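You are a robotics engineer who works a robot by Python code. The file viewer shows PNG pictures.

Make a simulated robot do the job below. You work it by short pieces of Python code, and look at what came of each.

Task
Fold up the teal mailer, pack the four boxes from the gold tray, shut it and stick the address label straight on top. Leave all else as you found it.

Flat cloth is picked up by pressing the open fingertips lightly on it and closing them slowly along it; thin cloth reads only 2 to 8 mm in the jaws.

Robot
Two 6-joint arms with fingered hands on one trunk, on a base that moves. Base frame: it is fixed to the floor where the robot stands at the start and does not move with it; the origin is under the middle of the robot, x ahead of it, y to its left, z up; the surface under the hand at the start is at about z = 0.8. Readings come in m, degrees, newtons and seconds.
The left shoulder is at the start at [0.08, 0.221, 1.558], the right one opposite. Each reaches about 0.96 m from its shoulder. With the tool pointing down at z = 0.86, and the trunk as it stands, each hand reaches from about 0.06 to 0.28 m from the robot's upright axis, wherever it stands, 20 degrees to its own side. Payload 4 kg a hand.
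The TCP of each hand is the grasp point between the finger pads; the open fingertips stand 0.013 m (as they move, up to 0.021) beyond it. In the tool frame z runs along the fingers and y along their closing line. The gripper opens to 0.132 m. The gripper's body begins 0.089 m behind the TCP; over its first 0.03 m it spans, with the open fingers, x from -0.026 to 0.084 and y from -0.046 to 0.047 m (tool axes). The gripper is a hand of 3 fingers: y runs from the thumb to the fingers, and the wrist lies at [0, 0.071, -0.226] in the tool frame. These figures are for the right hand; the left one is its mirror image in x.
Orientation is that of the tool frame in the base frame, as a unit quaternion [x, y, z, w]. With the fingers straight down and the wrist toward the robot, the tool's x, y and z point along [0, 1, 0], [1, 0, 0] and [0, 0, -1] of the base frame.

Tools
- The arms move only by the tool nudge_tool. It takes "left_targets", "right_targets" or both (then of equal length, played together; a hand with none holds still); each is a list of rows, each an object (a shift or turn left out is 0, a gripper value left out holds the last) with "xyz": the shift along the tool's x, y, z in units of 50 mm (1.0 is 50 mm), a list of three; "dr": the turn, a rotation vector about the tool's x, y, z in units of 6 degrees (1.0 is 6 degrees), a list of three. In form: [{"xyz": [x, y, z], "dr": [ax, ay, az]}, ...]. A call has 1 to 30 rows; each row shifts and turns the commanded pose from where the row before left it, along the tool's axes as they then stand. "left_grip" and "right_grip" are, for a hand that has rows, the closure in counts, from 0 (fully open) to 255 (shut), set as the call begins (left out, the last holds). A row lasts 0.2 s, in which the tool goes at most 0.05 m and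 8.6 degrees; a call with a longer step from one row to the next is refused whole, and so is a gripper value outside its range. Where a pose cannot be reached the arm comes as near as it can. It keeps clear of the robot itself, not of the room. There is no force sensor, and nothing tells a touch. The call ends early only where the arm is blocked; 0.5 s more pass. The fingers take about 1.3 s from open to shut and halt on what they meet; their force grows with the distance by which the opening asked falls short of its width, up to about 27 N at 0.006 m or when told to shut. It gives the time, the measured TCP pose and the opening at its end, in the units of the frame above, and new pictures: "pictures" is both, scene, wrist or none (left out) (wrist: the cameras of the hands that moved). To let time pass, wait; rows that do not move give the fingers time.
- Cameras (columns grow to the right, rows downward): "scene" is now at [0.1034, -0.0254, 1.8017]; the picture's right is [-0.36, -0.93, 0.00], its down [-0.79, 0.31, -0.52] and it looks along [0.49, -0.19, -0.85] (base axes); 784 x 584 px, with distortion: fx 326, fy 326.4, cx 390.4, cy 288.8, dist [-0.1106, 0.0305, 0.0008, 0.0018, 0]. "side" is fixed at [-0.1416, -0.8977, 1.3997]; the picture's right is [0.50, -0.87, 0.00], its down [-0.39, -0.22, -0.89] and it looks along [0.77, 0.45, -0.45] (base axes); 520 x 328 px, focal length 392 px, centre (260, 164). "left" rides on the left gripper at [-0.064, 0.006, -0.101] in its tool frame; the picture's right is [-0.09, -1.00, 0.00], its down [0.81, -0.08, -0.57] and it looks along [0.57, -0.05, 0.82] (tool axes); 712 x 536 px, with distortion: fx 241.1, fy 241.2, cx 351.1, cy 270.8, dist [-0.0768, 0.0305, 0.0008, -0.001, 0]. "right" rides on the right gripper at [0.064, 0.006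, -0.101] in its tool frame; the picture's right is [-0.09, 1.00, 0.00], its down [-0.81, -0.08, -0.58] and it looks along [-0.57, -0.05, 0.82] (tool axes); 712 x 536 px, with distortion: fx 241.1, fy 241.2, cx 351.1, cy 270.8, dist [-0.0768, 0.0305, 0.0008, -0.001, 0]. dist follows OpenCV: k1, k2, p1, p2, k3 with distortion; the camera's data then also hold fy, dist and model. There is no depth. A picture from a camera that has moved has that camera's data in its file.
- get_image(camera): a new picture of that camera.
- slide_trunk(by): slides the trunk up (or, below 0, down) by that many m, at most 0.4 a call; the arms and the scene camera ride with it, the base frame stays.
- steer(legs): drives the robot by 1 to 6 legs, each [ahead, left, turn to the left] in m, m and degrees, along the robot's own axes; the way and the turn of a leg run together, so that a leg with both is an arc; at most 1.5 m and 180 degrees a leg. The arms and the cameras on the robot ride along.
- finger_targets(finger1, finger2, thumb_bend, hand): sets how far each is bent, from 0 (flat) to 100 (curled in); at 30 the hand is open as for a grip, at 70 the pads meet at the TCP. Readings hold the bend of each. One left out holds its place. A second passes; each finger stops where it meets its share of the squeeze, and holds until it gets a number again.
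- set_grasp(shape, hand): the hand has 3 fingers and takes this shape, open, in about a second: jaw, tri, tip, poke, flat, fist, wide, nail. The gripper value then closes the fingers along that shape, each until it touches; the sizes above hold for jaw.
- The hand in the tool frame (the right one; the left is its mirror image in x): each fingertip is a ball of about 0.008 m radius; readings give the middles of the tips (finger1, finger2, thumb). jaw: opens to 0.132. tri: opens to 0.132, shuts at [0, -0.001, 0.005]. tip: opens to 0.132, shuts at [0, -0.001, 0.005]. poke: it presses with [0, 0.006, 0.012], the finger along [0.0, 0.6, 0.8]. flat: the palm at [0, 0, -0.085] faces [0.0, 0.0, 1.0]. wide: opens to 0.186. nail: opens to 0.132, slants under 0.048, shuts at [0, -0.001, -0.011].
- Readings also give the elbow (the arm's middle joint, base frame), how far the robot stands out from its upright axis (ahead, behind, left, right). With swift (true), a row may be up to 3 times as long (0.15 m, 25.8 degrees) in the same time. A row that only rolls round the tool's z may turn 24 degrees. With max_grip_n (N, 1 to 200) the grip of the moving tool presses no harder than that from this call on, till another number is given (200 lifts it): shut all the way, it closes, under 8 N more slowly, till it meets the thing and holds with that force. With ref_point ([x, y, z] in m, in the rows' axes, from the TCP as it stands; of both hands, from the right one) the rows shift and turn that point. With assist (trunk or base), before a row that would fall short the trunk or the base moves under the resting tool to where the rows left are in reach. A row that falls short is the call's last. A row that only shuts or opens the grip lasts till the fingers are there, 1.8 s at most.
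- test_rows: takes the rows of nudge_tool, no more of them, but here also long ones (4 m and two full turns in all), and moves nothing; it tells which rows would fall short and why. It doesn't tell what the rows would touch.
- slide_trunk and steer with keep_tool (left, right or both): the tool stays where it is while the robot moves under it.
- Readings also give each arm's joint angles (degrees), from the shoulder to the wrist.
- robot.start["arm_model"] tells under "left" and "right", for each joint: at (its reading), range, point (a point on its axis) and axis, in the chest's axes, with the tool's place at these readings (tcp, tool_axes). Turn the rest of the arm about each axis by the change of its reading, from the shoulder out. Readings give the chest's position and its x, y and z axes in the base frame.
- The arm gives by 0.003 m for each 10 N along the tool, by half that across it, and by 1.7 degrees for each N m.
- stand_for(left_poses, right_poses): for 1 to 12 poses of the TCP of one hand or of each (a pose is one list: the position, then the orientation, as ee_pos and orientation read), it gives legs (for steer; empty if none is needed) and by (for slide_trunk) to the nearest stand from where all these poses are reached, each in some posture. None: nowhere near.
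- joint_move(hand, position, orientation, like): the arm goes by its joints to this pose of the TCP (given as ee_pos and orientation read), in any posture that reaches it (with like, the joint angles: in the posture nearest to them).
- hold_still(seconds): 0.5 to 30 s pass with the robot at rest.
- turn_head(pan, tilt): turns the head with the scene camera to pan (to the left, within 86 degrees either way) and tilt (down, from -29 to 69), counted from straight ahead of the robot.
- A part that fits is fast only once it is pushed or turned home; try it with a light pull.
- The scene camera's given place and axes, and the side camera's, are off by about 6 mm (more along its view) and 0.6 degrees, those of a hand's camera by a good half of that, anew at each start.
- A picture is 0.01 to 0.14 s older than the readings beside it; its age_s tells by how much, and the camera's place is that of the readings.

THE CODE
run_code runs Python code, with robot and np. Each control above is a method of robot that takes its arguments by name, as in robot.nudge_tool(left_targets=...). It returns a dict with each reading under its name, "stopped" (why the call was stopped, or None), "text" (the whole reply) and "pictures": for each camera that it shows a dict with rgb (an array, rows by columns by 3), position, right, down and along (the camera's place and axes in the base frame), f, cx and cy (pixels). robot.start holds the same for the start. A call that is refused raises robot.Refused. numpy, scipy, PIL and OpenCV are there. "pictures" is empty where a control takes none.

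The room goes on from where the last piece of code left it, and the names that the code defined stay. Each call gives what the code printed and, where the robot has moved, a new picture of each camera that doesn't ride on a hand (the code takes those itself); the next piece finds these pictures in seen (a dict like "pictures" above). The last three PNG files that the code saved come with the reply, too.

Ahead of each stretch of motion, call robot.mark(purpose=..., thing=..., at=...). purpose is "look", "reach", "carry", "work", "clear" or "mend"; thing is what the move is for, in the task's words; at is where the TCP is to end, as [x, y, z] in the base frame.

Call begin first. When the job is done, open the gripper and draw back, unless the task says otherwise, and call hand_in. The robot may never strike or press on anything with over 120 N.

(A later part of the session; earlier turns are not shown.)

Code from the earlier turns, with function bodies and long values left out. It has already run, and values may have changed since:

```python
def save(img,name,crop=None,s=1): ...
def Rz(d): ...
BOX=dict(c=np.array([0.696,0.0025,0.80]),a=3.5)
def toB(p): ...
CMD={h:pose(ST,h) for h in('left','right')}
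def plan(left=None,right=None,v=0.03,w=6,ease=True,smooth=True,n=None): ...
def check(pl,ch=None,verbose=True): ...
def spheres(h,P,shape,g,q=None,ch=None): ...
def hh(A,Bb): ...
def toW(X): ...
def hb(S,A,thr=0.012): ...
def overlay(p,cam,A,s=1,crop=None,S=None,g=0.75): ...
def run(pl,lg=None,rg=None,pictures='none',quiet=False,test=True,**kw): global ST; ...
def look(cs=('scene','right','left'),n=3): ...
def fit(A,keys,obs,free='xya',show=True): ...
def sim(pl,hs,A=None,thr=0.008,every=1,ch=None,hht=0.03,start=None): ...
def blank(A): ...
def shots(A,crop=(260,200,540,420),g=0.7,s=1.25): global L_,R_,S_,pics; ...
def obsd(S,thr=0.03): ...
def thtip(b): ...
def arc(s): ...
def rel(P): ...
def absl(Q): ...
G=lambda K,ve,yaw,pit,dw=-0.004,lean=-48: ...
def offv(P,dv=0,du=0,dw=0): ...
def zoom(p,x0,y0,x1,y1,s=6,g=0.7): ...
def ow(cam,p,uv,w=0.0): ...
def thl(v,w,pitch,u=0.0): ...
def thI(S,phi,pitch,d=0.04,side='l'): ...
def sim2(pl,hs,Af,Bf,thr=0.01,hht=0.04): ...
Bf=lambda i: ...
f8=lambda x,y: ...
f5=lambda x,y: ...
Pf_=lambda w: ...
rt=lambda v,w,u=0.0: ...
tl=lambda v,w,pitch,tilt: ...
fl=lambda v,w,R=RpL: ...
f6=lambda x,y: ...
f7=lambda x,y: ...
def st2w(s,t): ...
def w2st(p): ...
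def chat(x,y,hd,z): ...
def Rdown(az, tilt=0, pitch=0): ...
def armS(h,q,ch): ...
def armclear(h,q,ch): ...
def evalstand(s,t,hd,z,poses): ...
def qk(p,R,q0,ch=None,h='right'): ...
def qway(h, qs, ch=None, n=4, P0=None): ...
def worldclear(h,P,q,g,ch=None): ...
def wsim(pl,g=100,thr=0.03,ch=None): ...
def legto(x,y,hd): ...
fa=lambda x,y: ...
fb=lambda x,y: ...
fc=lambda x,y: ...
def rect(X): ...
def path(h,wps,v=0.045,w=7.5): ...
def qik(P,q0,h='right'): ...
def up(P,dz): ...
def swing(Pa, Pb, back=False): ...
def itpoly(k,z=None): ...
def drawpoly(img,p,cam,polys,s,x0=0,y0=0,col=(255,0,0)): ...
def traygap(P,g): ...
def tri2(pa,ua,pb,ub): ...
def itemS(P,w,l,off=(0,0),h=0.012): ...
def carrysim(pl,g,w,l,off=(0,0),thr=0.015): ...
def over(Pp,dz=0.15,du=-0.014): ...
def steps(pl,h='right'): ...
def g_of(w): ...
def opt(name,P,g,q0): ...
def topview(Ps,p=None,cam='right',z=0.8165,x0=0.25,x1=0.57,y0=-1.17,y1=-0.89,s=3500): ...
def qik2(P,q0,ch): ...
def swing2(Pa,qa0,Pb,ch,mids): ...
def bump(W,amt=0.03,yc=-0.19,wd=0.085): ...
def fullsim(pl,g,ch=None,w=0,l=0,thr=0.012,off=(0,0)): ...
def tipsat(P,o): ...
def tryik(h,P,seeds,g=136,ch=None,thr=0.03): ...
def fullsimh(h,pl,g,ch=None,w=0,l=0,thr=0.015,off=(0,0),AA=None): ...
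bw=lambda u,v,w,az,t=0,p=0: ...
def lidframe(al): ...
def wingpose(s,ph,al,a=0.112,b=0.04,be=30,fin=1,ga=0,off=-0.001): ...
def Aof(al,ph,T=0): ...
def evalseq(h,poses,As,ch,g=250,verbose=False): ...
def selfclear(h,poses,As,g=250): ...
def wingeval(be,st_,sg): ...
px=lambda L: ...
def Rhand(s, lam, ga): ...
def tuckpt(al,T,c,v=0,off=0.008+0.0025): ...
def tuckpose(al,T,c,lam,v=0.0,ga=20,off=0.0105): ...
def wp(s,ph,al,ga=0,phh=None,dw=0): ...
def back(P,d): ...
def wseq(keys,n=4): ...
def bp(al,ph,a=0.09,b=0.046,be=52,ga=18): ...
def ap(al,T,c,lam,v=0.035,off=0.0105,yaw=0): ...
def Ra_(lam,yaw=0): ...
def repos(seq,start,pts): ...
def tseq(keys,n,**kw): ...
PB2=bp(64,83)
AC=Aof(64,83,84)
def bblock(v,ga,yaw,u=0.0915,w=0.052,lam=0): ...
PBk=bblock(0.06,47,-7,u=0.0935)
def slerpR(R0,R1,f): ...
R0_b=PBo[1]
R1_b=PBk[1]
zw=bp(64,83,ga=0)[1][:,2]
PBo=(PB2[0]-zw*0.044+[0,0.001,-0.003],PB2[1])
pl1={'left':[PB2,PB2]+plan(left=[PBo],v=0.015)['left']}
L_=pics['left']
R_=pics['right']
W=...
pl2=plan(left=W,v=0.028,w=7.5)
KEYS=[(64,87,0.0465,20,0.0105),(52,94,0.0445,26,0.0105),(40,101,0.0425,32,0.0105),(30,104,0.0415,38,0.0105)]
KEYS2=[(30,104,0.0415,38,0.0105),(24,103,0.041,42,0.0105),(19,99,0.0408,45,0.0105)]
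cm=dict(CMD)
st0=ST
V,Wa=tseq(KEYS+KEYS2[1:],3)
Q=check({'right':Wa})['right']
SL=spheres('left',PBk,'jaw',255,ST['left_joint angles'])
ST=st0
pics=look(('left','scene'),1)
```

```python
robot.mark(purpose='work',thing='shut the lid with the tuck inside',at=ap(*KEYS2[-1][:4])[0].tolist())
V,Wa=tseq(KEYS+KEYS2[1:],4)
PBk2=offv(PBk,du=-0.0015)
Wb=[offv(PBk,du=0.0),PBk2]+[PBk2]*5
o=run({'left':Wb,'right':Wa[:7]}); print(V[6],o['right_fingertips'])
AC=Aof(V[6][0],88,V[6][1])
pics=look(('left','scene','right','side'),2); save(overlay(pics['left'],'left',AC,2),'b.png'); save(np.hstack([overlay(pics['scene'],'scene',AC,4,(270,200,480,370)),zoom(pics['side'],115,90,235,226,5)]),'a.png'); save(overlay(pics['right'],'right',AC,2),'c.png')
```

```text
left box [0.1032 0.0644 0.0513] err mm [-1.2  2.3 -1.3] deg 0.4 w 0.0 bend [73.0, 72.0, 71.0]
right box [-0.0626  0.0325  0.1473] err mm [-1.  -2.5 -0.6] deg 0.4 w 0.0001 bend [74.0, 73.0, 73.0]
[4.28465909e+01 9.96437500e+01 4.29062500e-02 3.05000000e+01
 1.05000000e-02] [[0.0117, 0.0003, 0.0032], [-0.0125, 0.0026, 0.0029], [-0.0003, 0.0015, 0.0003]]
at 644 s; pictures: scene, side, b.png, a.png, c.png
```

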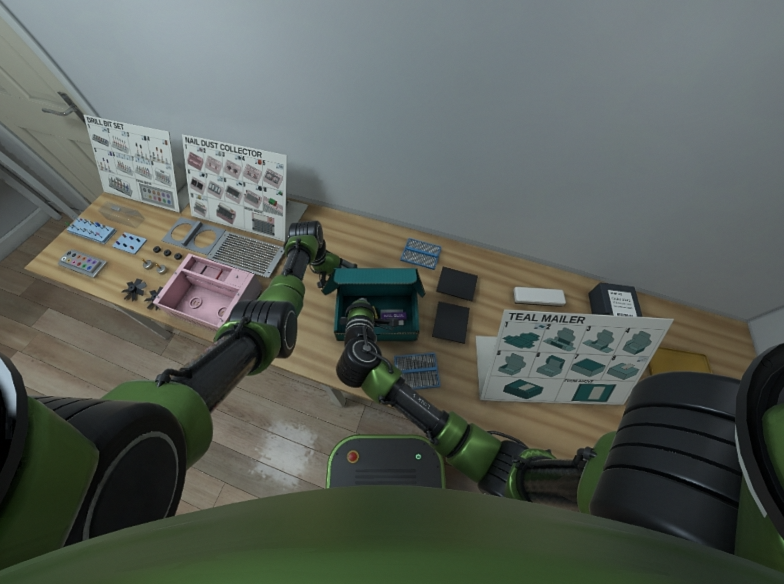

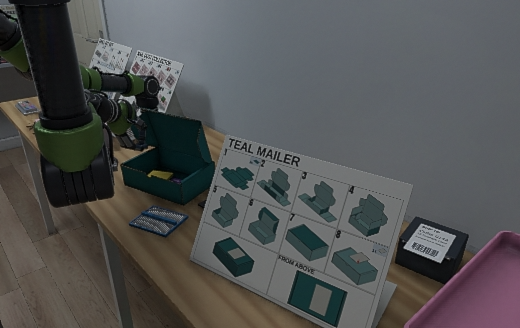

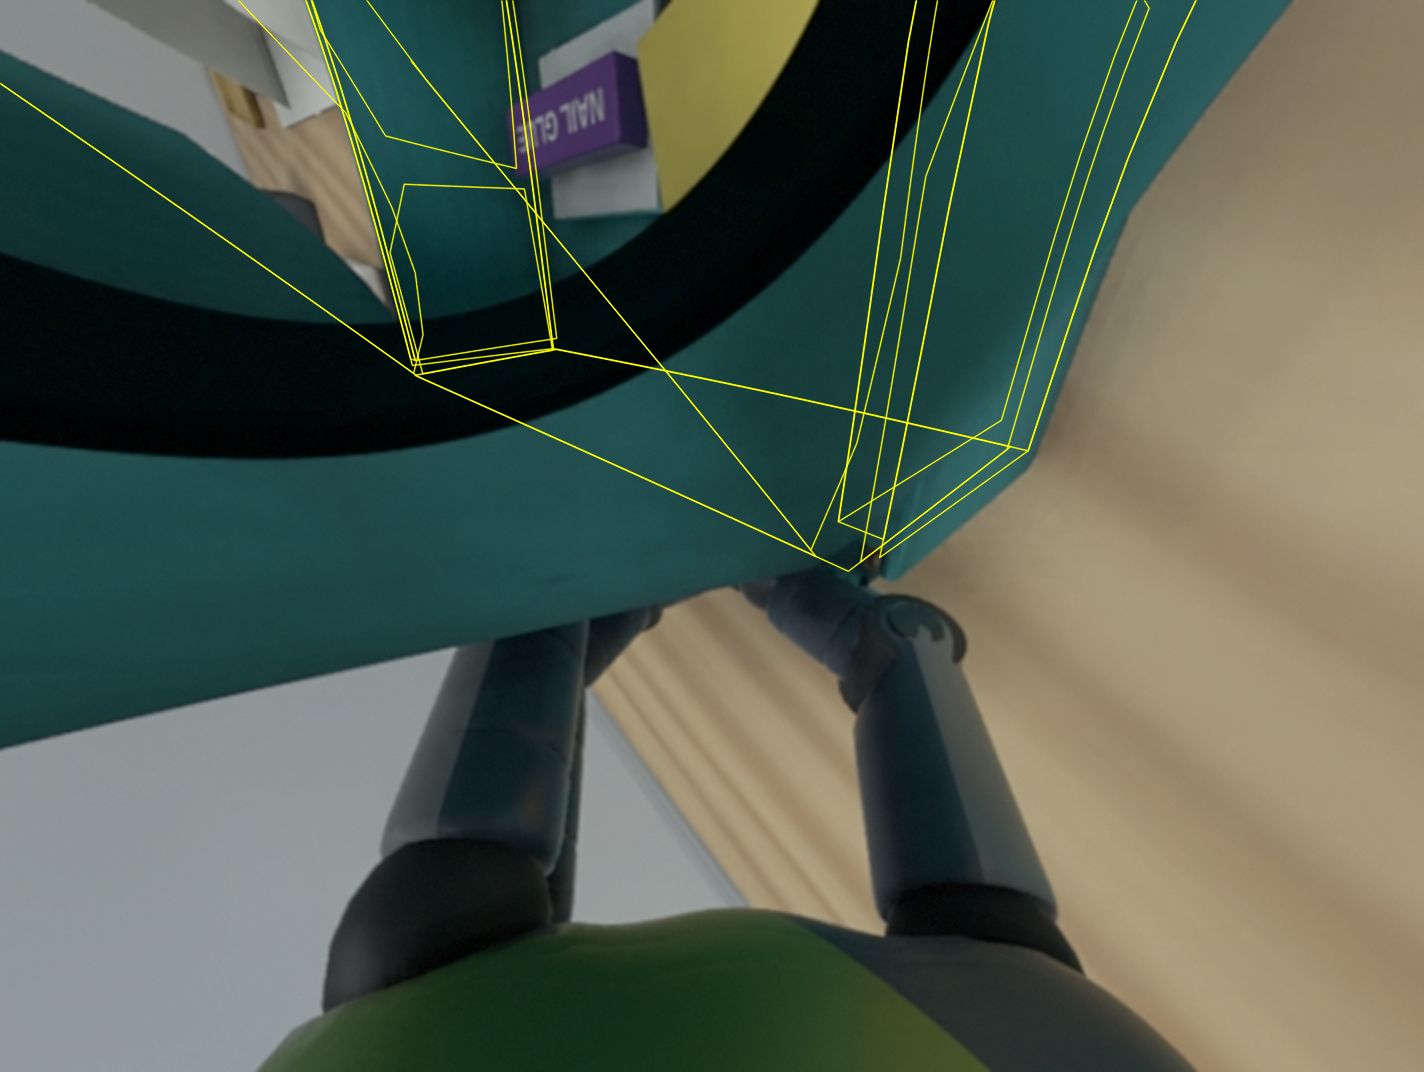

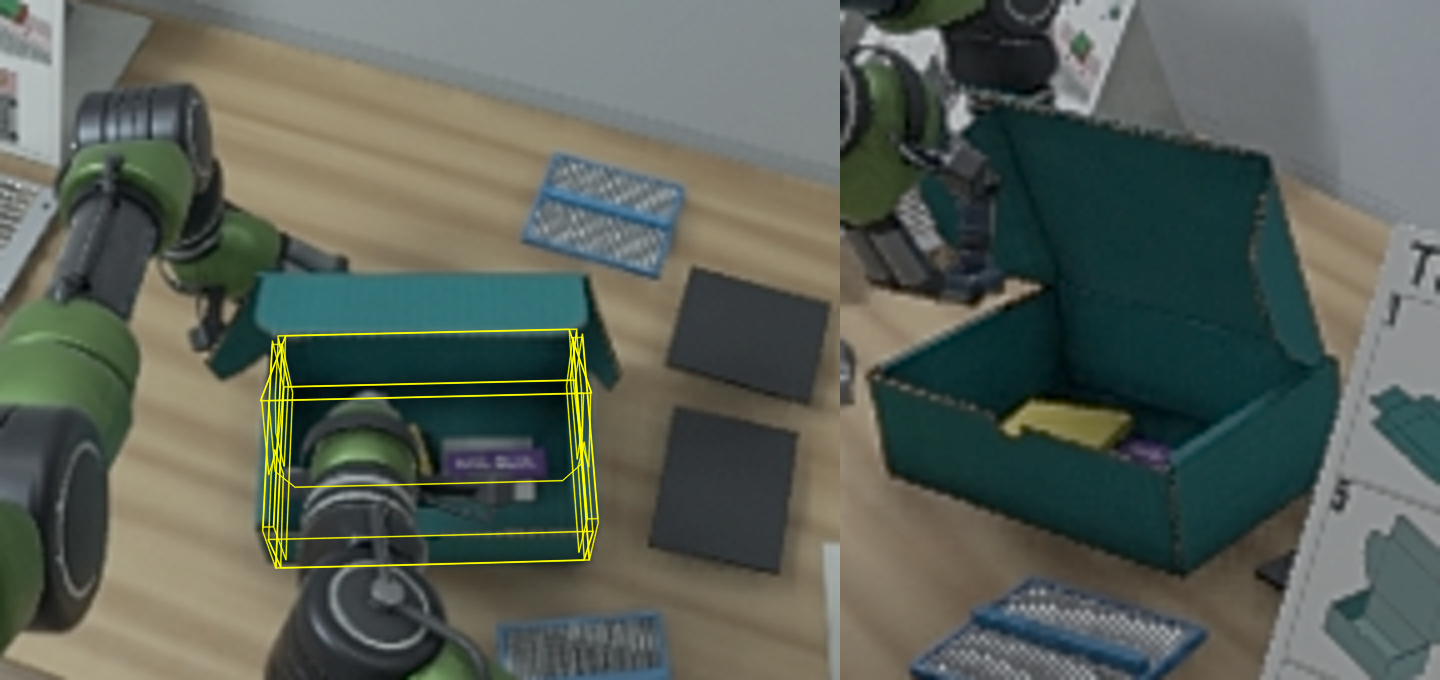

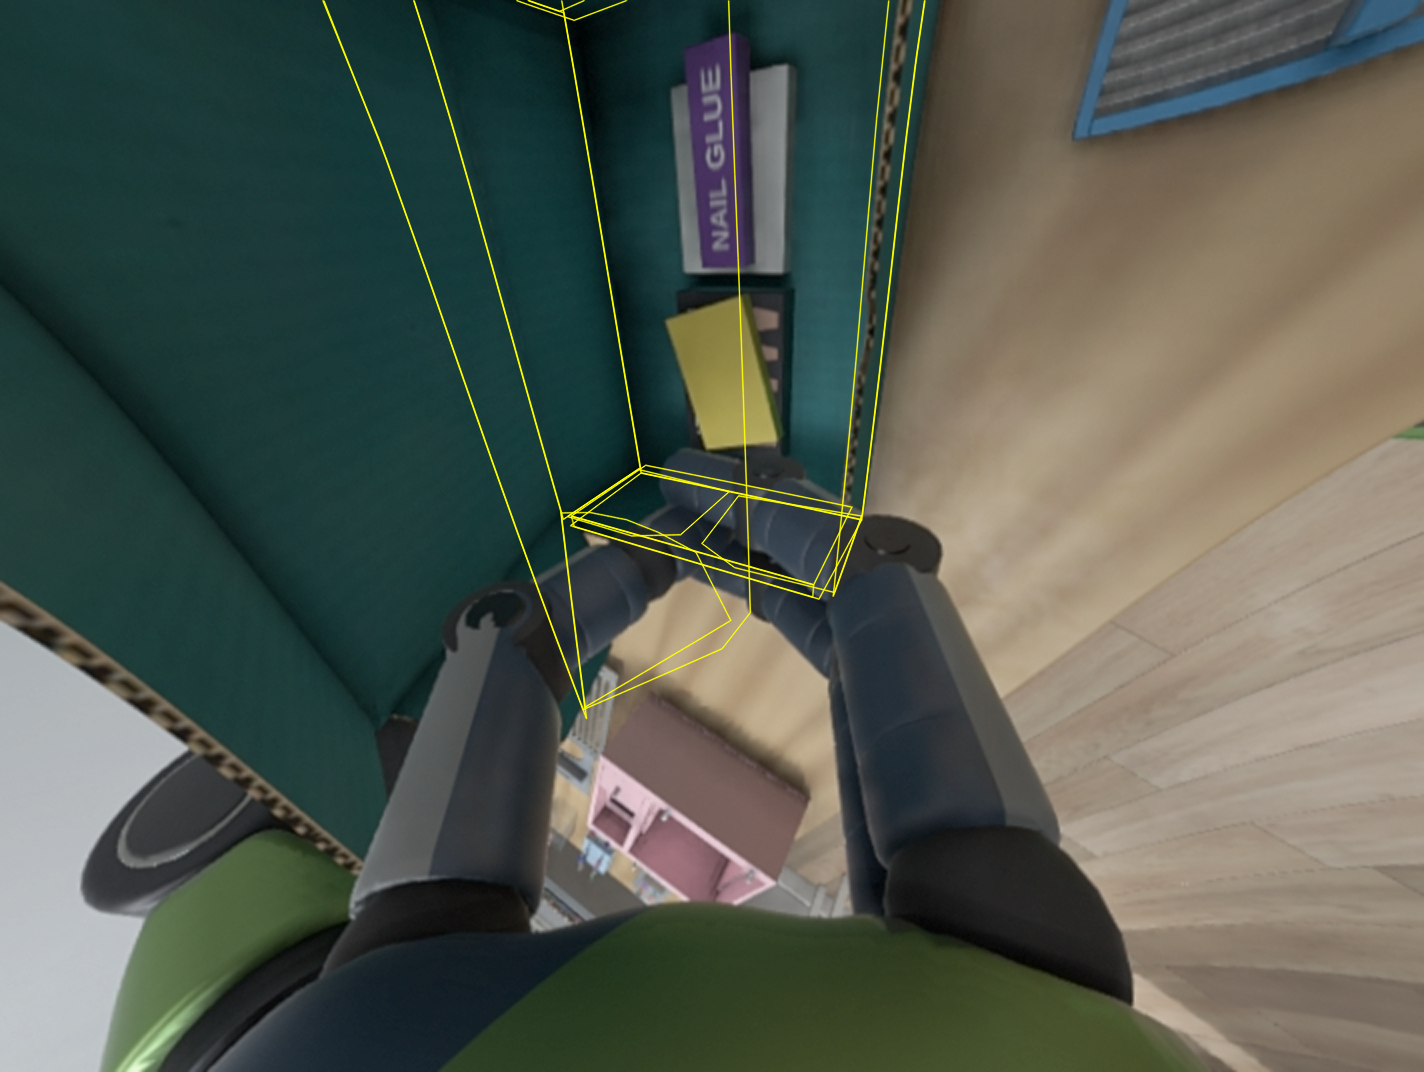

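```python
S_=pics['scene']; R_=pics['right']; L_=pics['left']; Sd=pics['side']
sp=lambda x,y:(270+(x+0.5)/4-0.5,200+(y+0.5)/4-0.5)
obs=[('scene',S_,('L',2),sp(256,275)),('scene',S_,('L',1),sp(589,274)),('scene',S_,('Wl',5),sp(209,366)),('scene',S_,('Wl',4),sp(220,379)),('scene',S_,('Wr',5),sp(622,374)),('scene',S_,('Wr',4),sp(615,388)),
('scene',S_,('T',2,3),sp(300,335)),('scene',S_,('T',2,3),sp(540,331)),('right',R_,('L',2),(188,359)),('right',R_,('L',1,2),(0,141)),('right',R_,('T',2,3),(50,334)),('right',R_,('T',2,3),(160,418))]
A=fit(Aof(76,58,45),['L','Wl','Wr','T'],obs,''); print(180-A['K']-A['L'])
save(np.hstack([overlay(S_,'scene',A,4,(270,200,480,370)),zoom(Sd,115,90,235,226,5)]),'a.png'); save(overlay(R_,'right',A,2),'c.png')
```

```text
{'L': 20.3, 'Wl': 53.2, 'Wr': 69.1, 'T': 49.5} box [-0.0607 -0.1166  0.    ] -2.41 res [ 0.2  1.5 -0.  -0.  -1.   0.7 -0.4  1.4  0.2 -0.5 -0.5 -0.2  1.5  1.1
 -0.7  6.6 -3.2 -0.1 -0.4]
72.72524053169613
at 644 s; pictures: a.png, c.png
```

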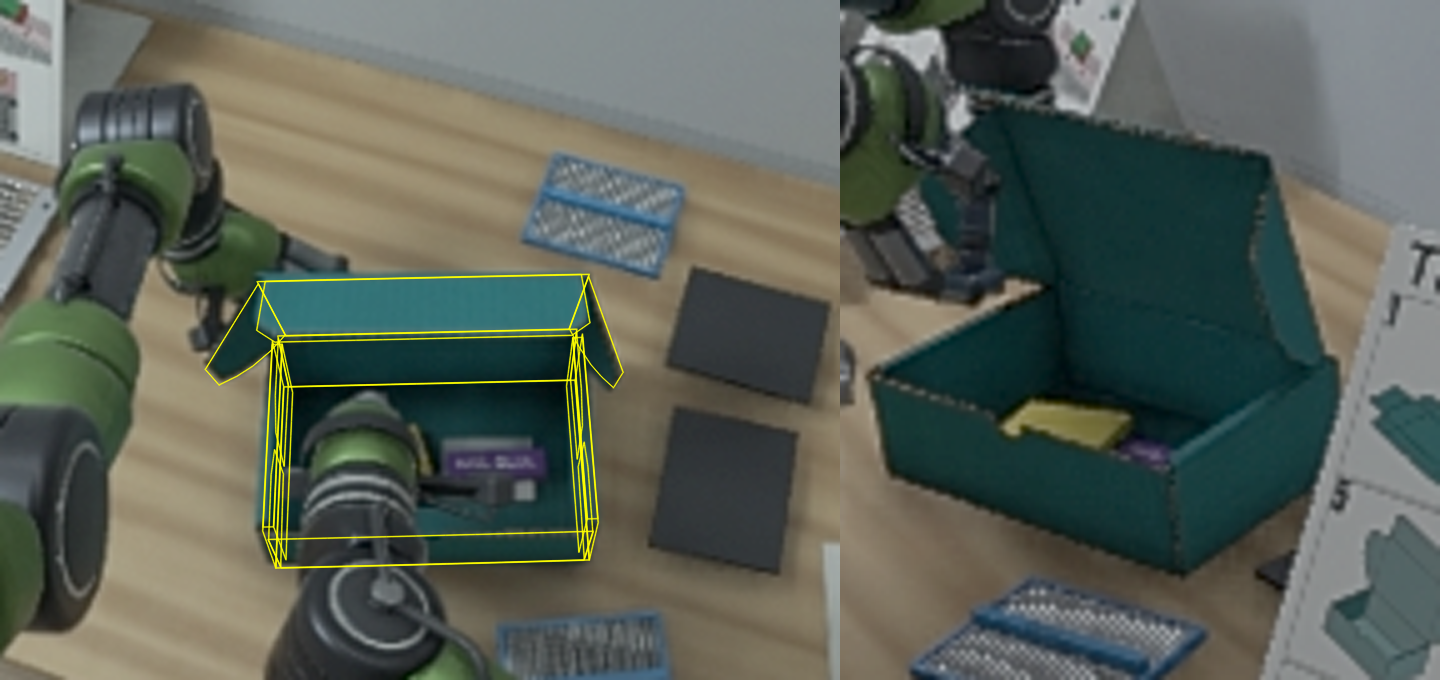

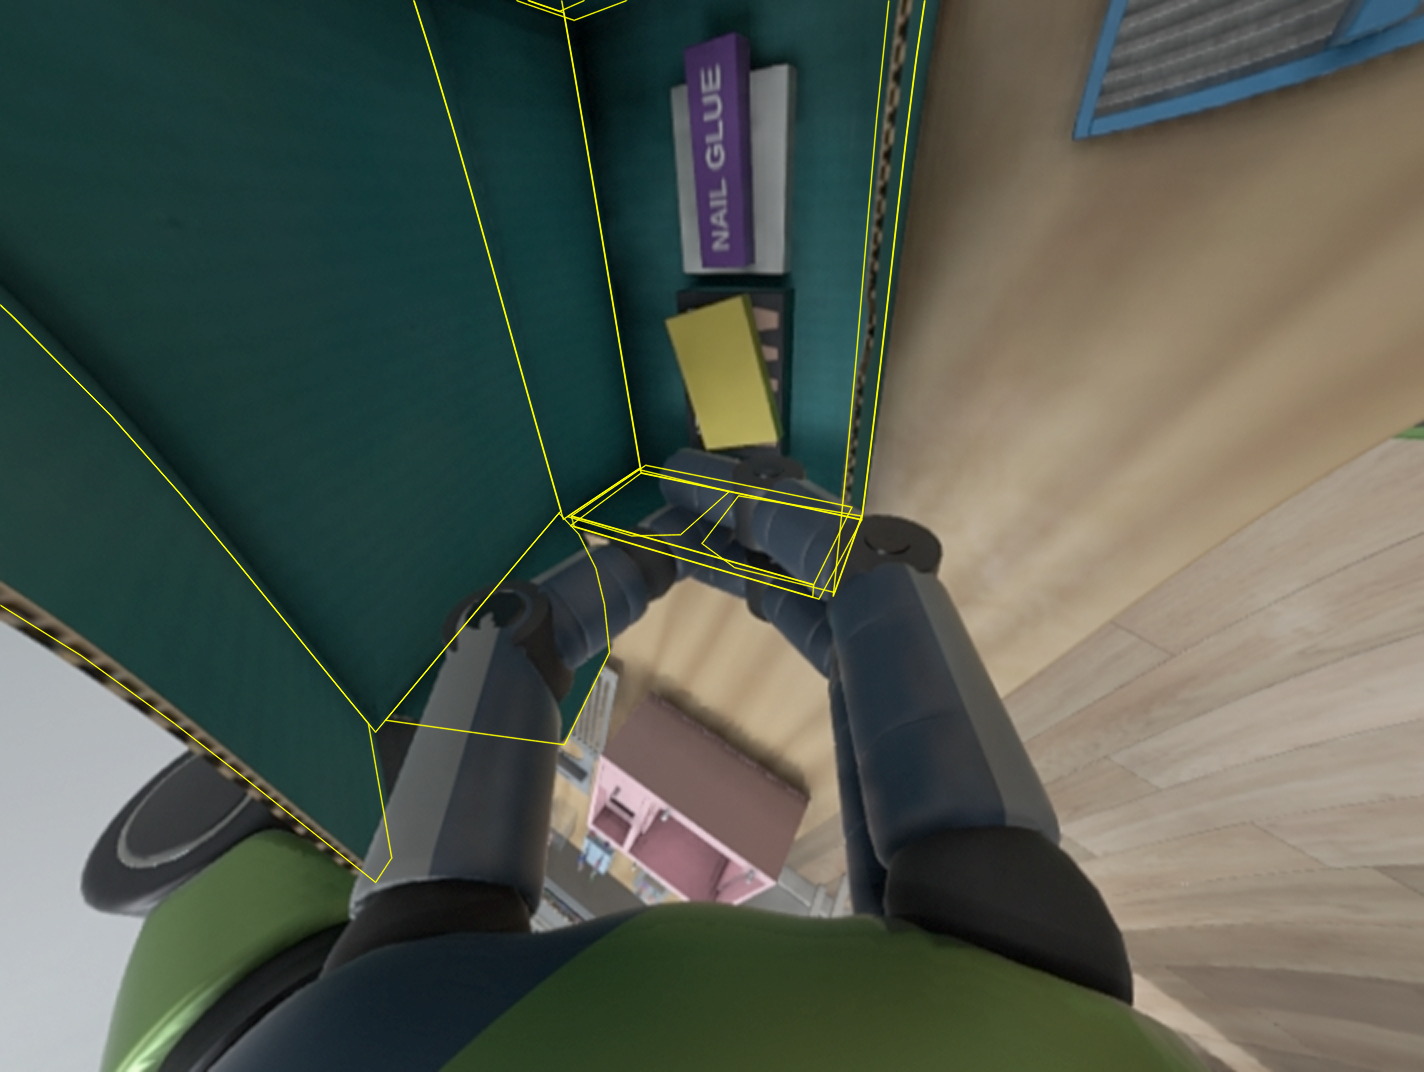

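```python
al1=180-A['K']-A['L']; BE=36; WA,WB=0.105,0.042
GL=wp(1,55,al1,10,60); GR=wp(-1,69,al1,14,69)
def inplane(s,ph,al): return wingpose(s,ph,al,WA,WB,BE)[1][:,2]
def pre(P,s,ph,al,d): return (P[0]-inplane(s,ph,al)*d,P[1])
for h,P in(('left',GL),('right',GR)): print(h,toB(P[0]).round(3),P[1][:,2].round(2),hb(spheres(h,P,'jaw',170),A,0.025))
PL0=CMD['left']
WL=[offv(PL0,du=0.008,dv=0.035,dw=0.02),(toW(np.array([0.10,0.17,0.115])),slerpR(PL0[1],GL[1],0.2)),(toW(np.array([0.04,0.205,0.18])),slerpR(PL0[1],GL[1],0.65)),pre(GL,1,55,al1,0.06),pre(GL,1,55,al1,0.035)]
PR0=CMD['right']
WR=[(toW(np.array([-0.085,-0.02,0.16])),slerpR(PR0[1],GR[1],0.25)),(toW(np.array([-0.08,-0.10,0.19])),slerpR(PR0[1],GR[1],0.8)),pre(GR,-1,69,al1,0.06),pre(GR,-1,69,al1,0.035)]
pl=plan(left=WL,right=WR,v=0.03,w=7)
sim(pl,{'left':('jaw',255,165),'right':('jaw',255,165)},A,0.015,hht=0.04); print(steps(pl),steps(pl,'left'))
print(check(pl,verbose=False)['right'][::2].round(0))
```

```text
left [0.015 0.135 0.167] [ 0.64 -0.43 -0.64] {'Wl': (20, 'f22')}
right [ 0.01  -0.126  0.165] [ 0.65  0.44 -0.62] {'Wr': (20, 'f12')}
left rows 15 min margin 23 max err 0.0001 max joint step 10 end q [ -3. -20.   0. 119. -23. -40. -94.]
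right rows 15 min margin 23 max err 0.0000 max joint step 6 end q [-16. -18.   0. 117. -34. -48. -75.]
0  L{K: (6, f12), L: (7, f12)}
1  L{K: (14, f12), L: (12, f12)}
2  L{L: (14, f12)}
(np.float64(0.0248), np.float64(6.3)) (np.float64(0.0289), np.float64(7.1))
[[ -52.   -8.    0.  105.  -61.  -57. -110.]
 [ -49.  -13.    0.  111.  -60.  -57. -103.]
 [ -45.  -17.    0.  115.  -58.  -57.  -95.]
 [ -40.  -20.    0.  119.  -55.  -56.  -87.]
 [ -34.  -23.    0.  122.  -51.  -54.  -79.]
 [ -27.  -25.    0.  124.  -45.  -52.  -75.]
 [ -16.  -22.    0.  123.  -34.  -49.  -78.]
 [ -16.  -18.    0.  117.  -34.  -48.  -75.]]
at 644 s; pictures: none, as the robot has not moved
```

```python
robot.mark(purpose='mend',thing='wings of the lid that came out',at=GR[0].tolist())
o=run(pl,lg=165,rg=165)
shots(A,crop=(270,200,480,370))
```

```text
left box [-0.0102  0.1472  0.1888] err mm [-0.3  0.6  0. ] deg 0.3 w 0.0464 bend [56.0, 56.0, 56.0]
right box [-0.0171 -0.1333  0.1849] err mm [ 0.   0.1 -1.6] deg 0.1 w 0.0458 bend [56.0, 56.0, 56.0]
at 650 s; pictures: scene, side, a.png, b.png, c.png
```

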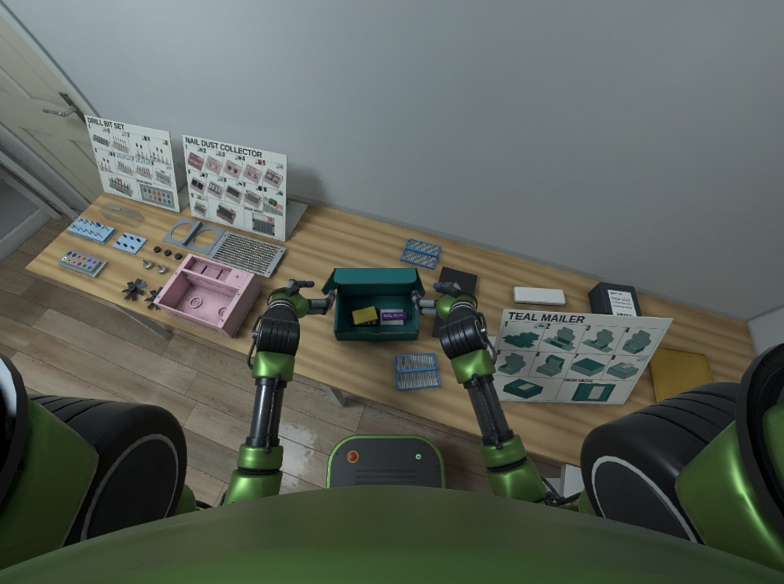

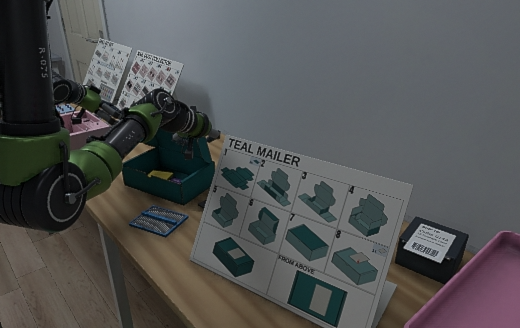

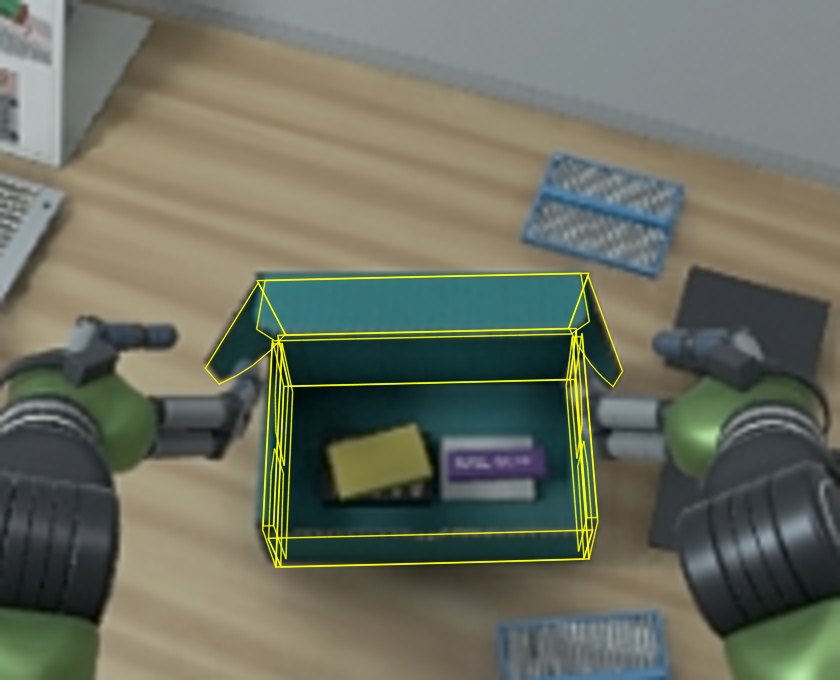

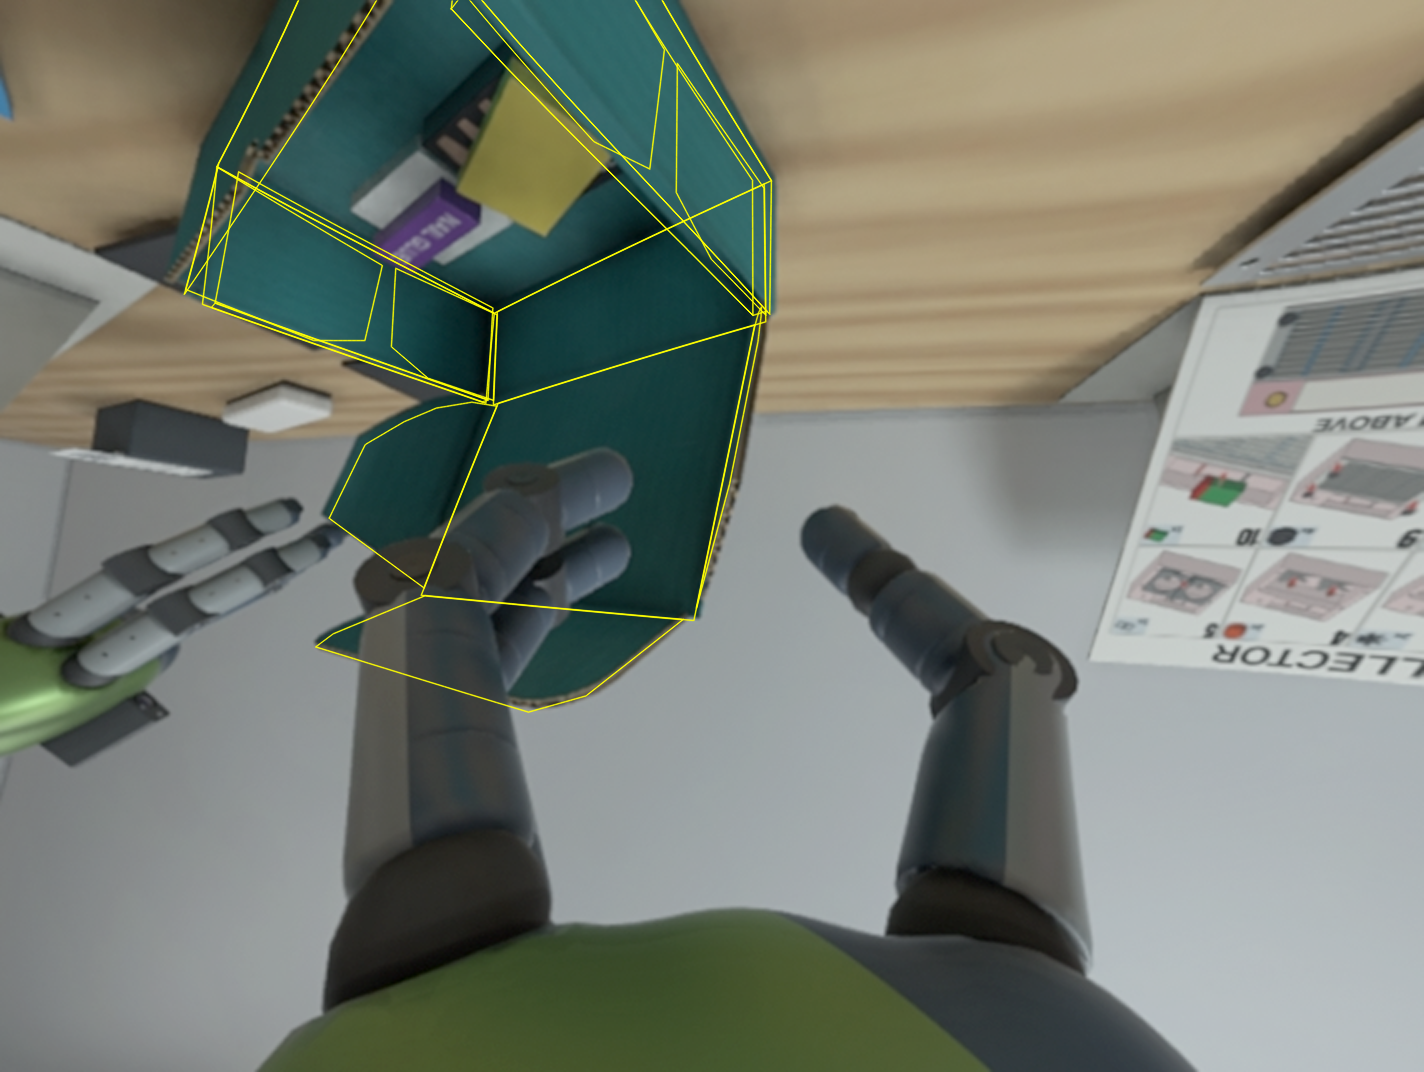

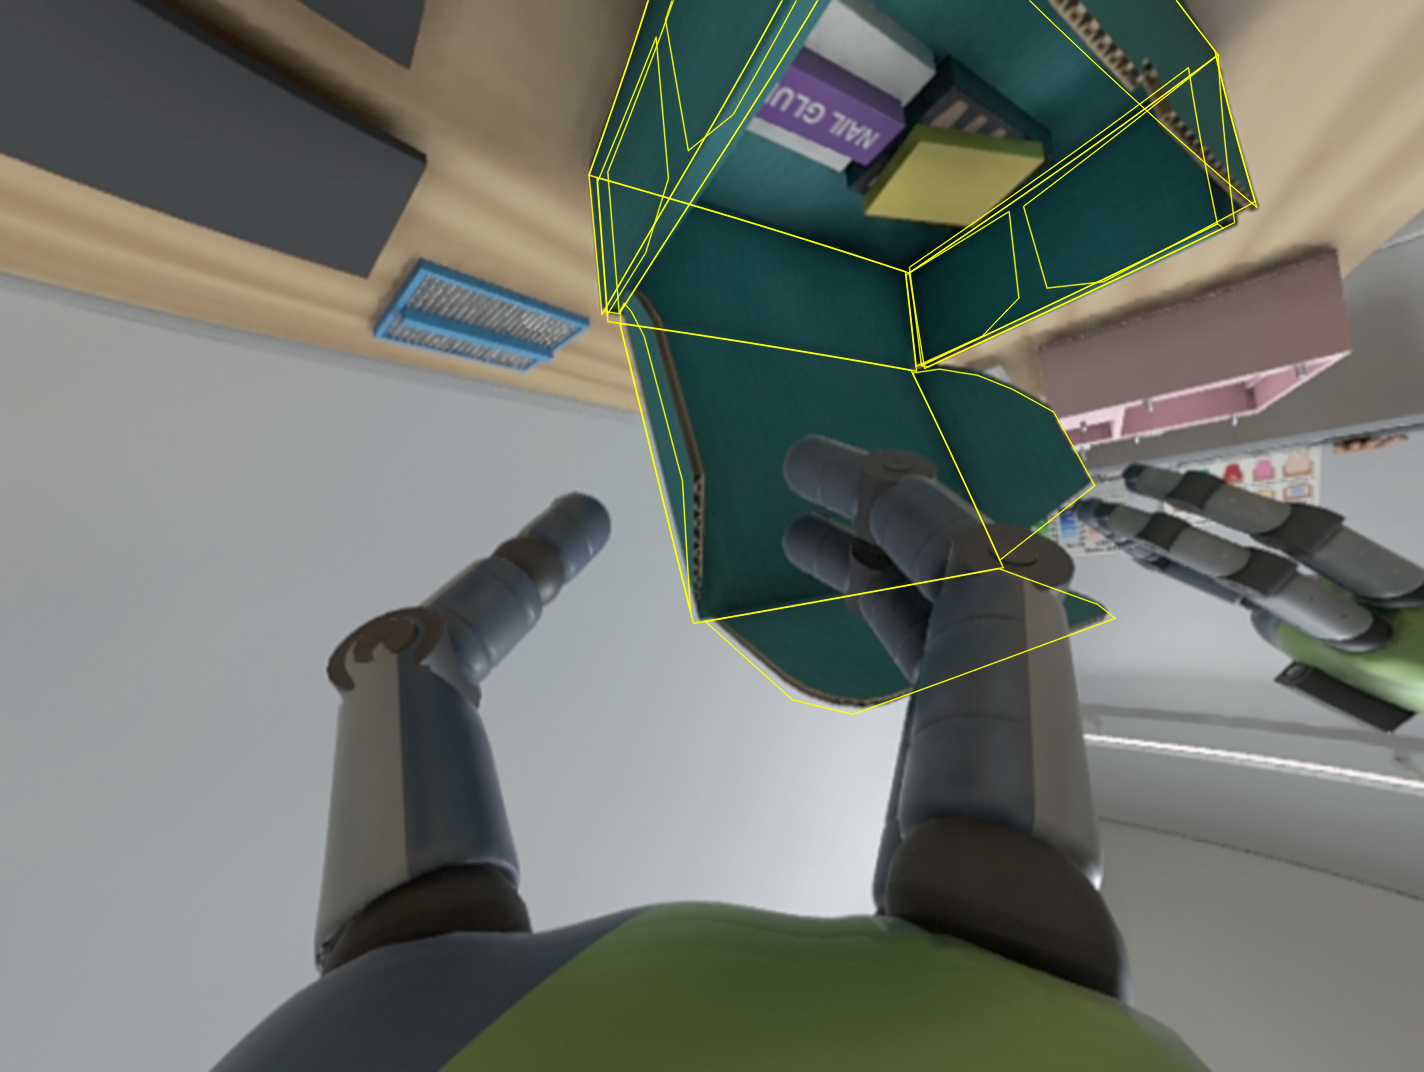

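```python
h2=lambda x,y:((x+0.5)/2-0.5,(y+0.5)/2-0.5)
obs=[('scene',S_,('L',2),sp(257,276)),('scene',S_,('L',1),sp(588,276)),('scene',S_,('F',2),sp(261,531)),('scene',S_,('F',1),sp(595,529)),
('left',L_,('L',2),h2(699,616)),('left',L_,('Wl',5),h2(736,487)),('left',L_,('Wr',5),h2(324,514)),('left',L_,('F',1),h2(170,283)),('left',L_,('base',1) if False else ('K',0),h2(492,313)),
('right',R_,('L',1),h2(699,620)),('right',R_,('Wr',5),h2(700,477)),('right',R_,('Wl',5),h2(1092,483)),('right',R_,('F',2),h2(1252,208)),('right',R_,('K',3),h2(909,270)),('right',R_,('L',2),h2(1001,566)),
('left',L_,('T',2,3),h2(400,662)),('right',R_,('T',2,3),h2(1090,622))]
BOXs=dict(BOX); A=fit(A,['L','Wl','Wr','T'],obs,'xya'); print(BOX['c']-BOXs['c'],BOX['a'])
```

```text
{'L': 20.1, 'Wl': 53.7, 'Wr': 70.4, 'T': 53.7} box [-0.062  -0.1148  0.    ] -3.7 res [-0.4  0.6 -0.2  0.3  0.4  1.3 -1.9  1.5 -0.9  2.2  0.  -1.2 -1.   1.4
  1.1  1.8  0.1 -2.1  0.1  1.7  0.1  0.2 -0.1  1.5  1.1  1.7 -2.7  1.1
  0.1  0.7 -0.9  1.2]
[-0.00146145  0.00165719  0.        ] -0.0007839360814267948
at 650 s; pictures: none, as the robot has not moved
```

```python
al1=180-A['K']-A['L']
GL=wp(1,54,al1,10,58); GR=wp(-1,70.5,al1,14,70)
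pl=plan(left=[GL],right=[GR],v=0.012,w=4)
o=run(pl)
o=run({'left':[GL]*4,'right':[GR]*4},lg=255,rg=255); print(o['left_fingertips'],o['right_fingertips'])
n=9; f=np.arange(1,n+1)/n
Wl_=[wp(1,58+47*x,al1+2*np.sin(np.pi*x)-1*x,10+12*x,None,-0.0005*x) for x in f]; Wr_=[wp(-1,70.5+34.5*x,al1+2*np.sin(np.pi*x)-1*x,14+8*x,None,-0.0005*x) for x in f]
V,W2l,W2r=wseq([(105,al1-1,22,-0.0005),(105,60,22,-0.0008),(104,48,22,-0.001),(101,36,21,-0.001)],4)
pl={'left':Wl_+W2l,'right':Wr_+W2r}; Q=check(pl); print(steps(pl),steps(pl,'left'))
for i in (8,12,16,20):
  al_=al1-1 if i<9 else V[i-9][1]
  for h in pl:
    S=spheres(h,pl[h][i],'jaw',250,Q[h][i]); b=hb(S,Aof(al_,100,54),0.02); b.pop('Wl',0); b.pop('Wr',0); print(i,h,str(b).replace("'",""),obsd(S),'min z',round((S[0][:,2]-S[1]).min()-0.8017,3))
  print(hh(spheres('left',pl['left'][i],'jaw',250,Q['left'][i]),spheres('right',pl['right'][i],'jaw',250,Q['right'][i])))
```

```text
left box [0.0158 0.1362 0.1682] err mm [0.5 0.7 1.1] deg 0.4 w 0.0464 bend [56.0, 56.0, 56.0]
right box [ 0.0087 -0.1268  0.1641] err mm [-0.7 -1.9 -1.1] deg 0.4 w 0.0458 bend [56.0, 56.0, 56.0]
left box [0.0159 0.1362 0.1678] err mm [0.6 0.7 0.7] deg 0.4 w 0.0 bend [71.0, 70.0, 72.0]
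right box [ 0.009  -0.1268  0.1638] err mm [-0.4 -1.9 -1.4] deg 0.4 w 0.0 bend [71.0, 71.0, 73.0]
[[-0.0122, 0.0059, 0.005], [0.012, 0.007, 0.0061], [-0.0002, -0.007, 0.0029]] [[0.0114, 0.0051, 0.0051], [-0.0118, 0.0058, 0.0053], [0.0002, -0.0074, 0.0035]]
left rows 21 min margin 34 max err 0.0000 max joint step 10 end q [ -31.  -16.    0.   75. -105.  -60.   42.]
right rows 21 min margin 36 max err 0.0000 max joint step 6 end q [ -41.  -12.    0.   72. -100.  -67.   40.]
(np.float64(0.0062), np.float64(4.0)) (np.float64(0.0064), np.float64(4.7))
8 left {T: (12, f20)} {} min z 0.147
8 right {T: (12, f20)} {} min z 0.147
(0.0468, 'wrist', 'wrist')
12 left {T: (12, f20)} {} min z 0.107
12 right {T: (12, f20)} {} min z 0.107
(0.0468, 'wrist', 'wrist')
16 left {T: (13, f20)} {} min z 0.06
16 right {T: (13, f20)} {} min z 0.06
(0.0532, 'wrist', 'wrist')
20 left {F: (8, f10), T: (14, f20), eFl: (18, th2), Sl: (17, th2), Pl: (17, th2), Il: (18, th2), table: (12, cam)} {} min z 0.014
20 right {F: (8, f10), T: (14, f20), eFr: (18, th2), Sr: (17, th2), Pr: (17, th2), Ir: (18, th2), table: (12, cam)} {'filtF': (0, 'cam')} min z 0.014
(0.0641, 'wrist', 'wrist')
at 654 s; pictures: scene, side
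```

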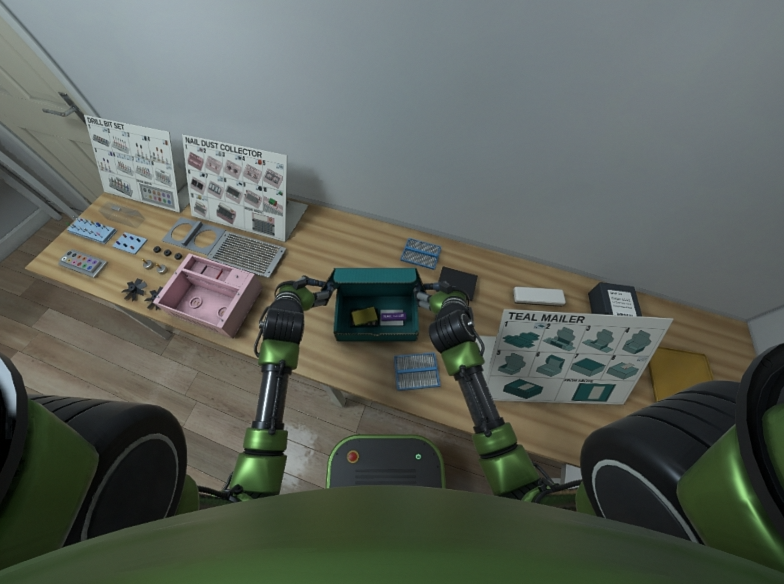

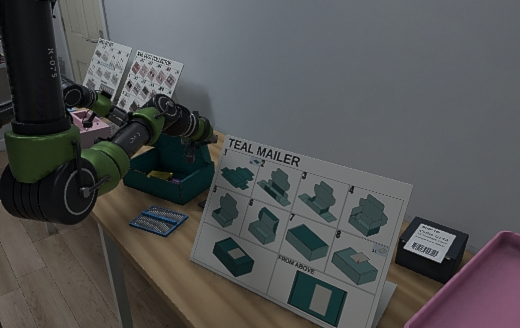

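```python
import time, inspect
shots(A,crop=(270,150,500,370))
print({k:ST[k] for k in ST if k not in('text','pictures')})
```

```text
{'stopped': None, 'time': 653.8, 'left_ee_pos': [0.6622, 0.0175, 0.9715], 'left_orientation': [0.854, -0.308, 0.402, 0.118], 'left_grip_width': 0.0, 'left_shape': 'jaw', 'left_bend': [71.0, 70.0, 72.0], 'left_fingertips': [[-0.0122, 0.0059, 0.005], [0.012, 0.007, 0.0061], [-0.0002, -0.007, 0.0029]], 'left_joint angles': [-2.7, -16.1, 0.0, 112.7, -20.0, -36.8, -98.1], 'left_elbow': [0.1336, 0.0827, 1.1135], 'right_ee_pos': [0.6553, -0.2455, 0.9675], 'right_orientation': [-0.226, 0.87, 0.134, 0.417], 'right_grip_width': 0.0, 'right_shape': 'jaw', 'right_bend': [71.0, 71.0, 73.0], 'right_fingertips': [[0.0114, 0.0051, 0.0051], [-0.0118, 0.0058, 0.0053], [0.0002, -0.0074, 0.0035]], 'right_joint angles': [-17.6, -15.2, 0.0, 111.4, -38.9, -47.8, -68.6], 'right_elbow': [0.1394, -0.3785, 1.1117], "left joints allow a turn about the tool's z of": [20.0, -310.0], "right joints allow a turn about the tool's z of": [300.0, -50.0], 'trunk travel left (down, up)': [-0.737, 0.103], 'robot x, y, heading': [0.1205, -0.1433, -0.5], 'stands out': [0.56, 0.29, 0.296, 0.311], 'chest position': [0.1214, -0.14, 1.4827], 'chest axes': [[1.0, -0.0083, -0.0012], [0.0083, 1.0, -0.0001], [0.0012, 0.0001, 1.0]], 'head pan, tilt': [-0.1, 59.9]}
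at 654 s; pictures: a.png, b.png, c.png
```

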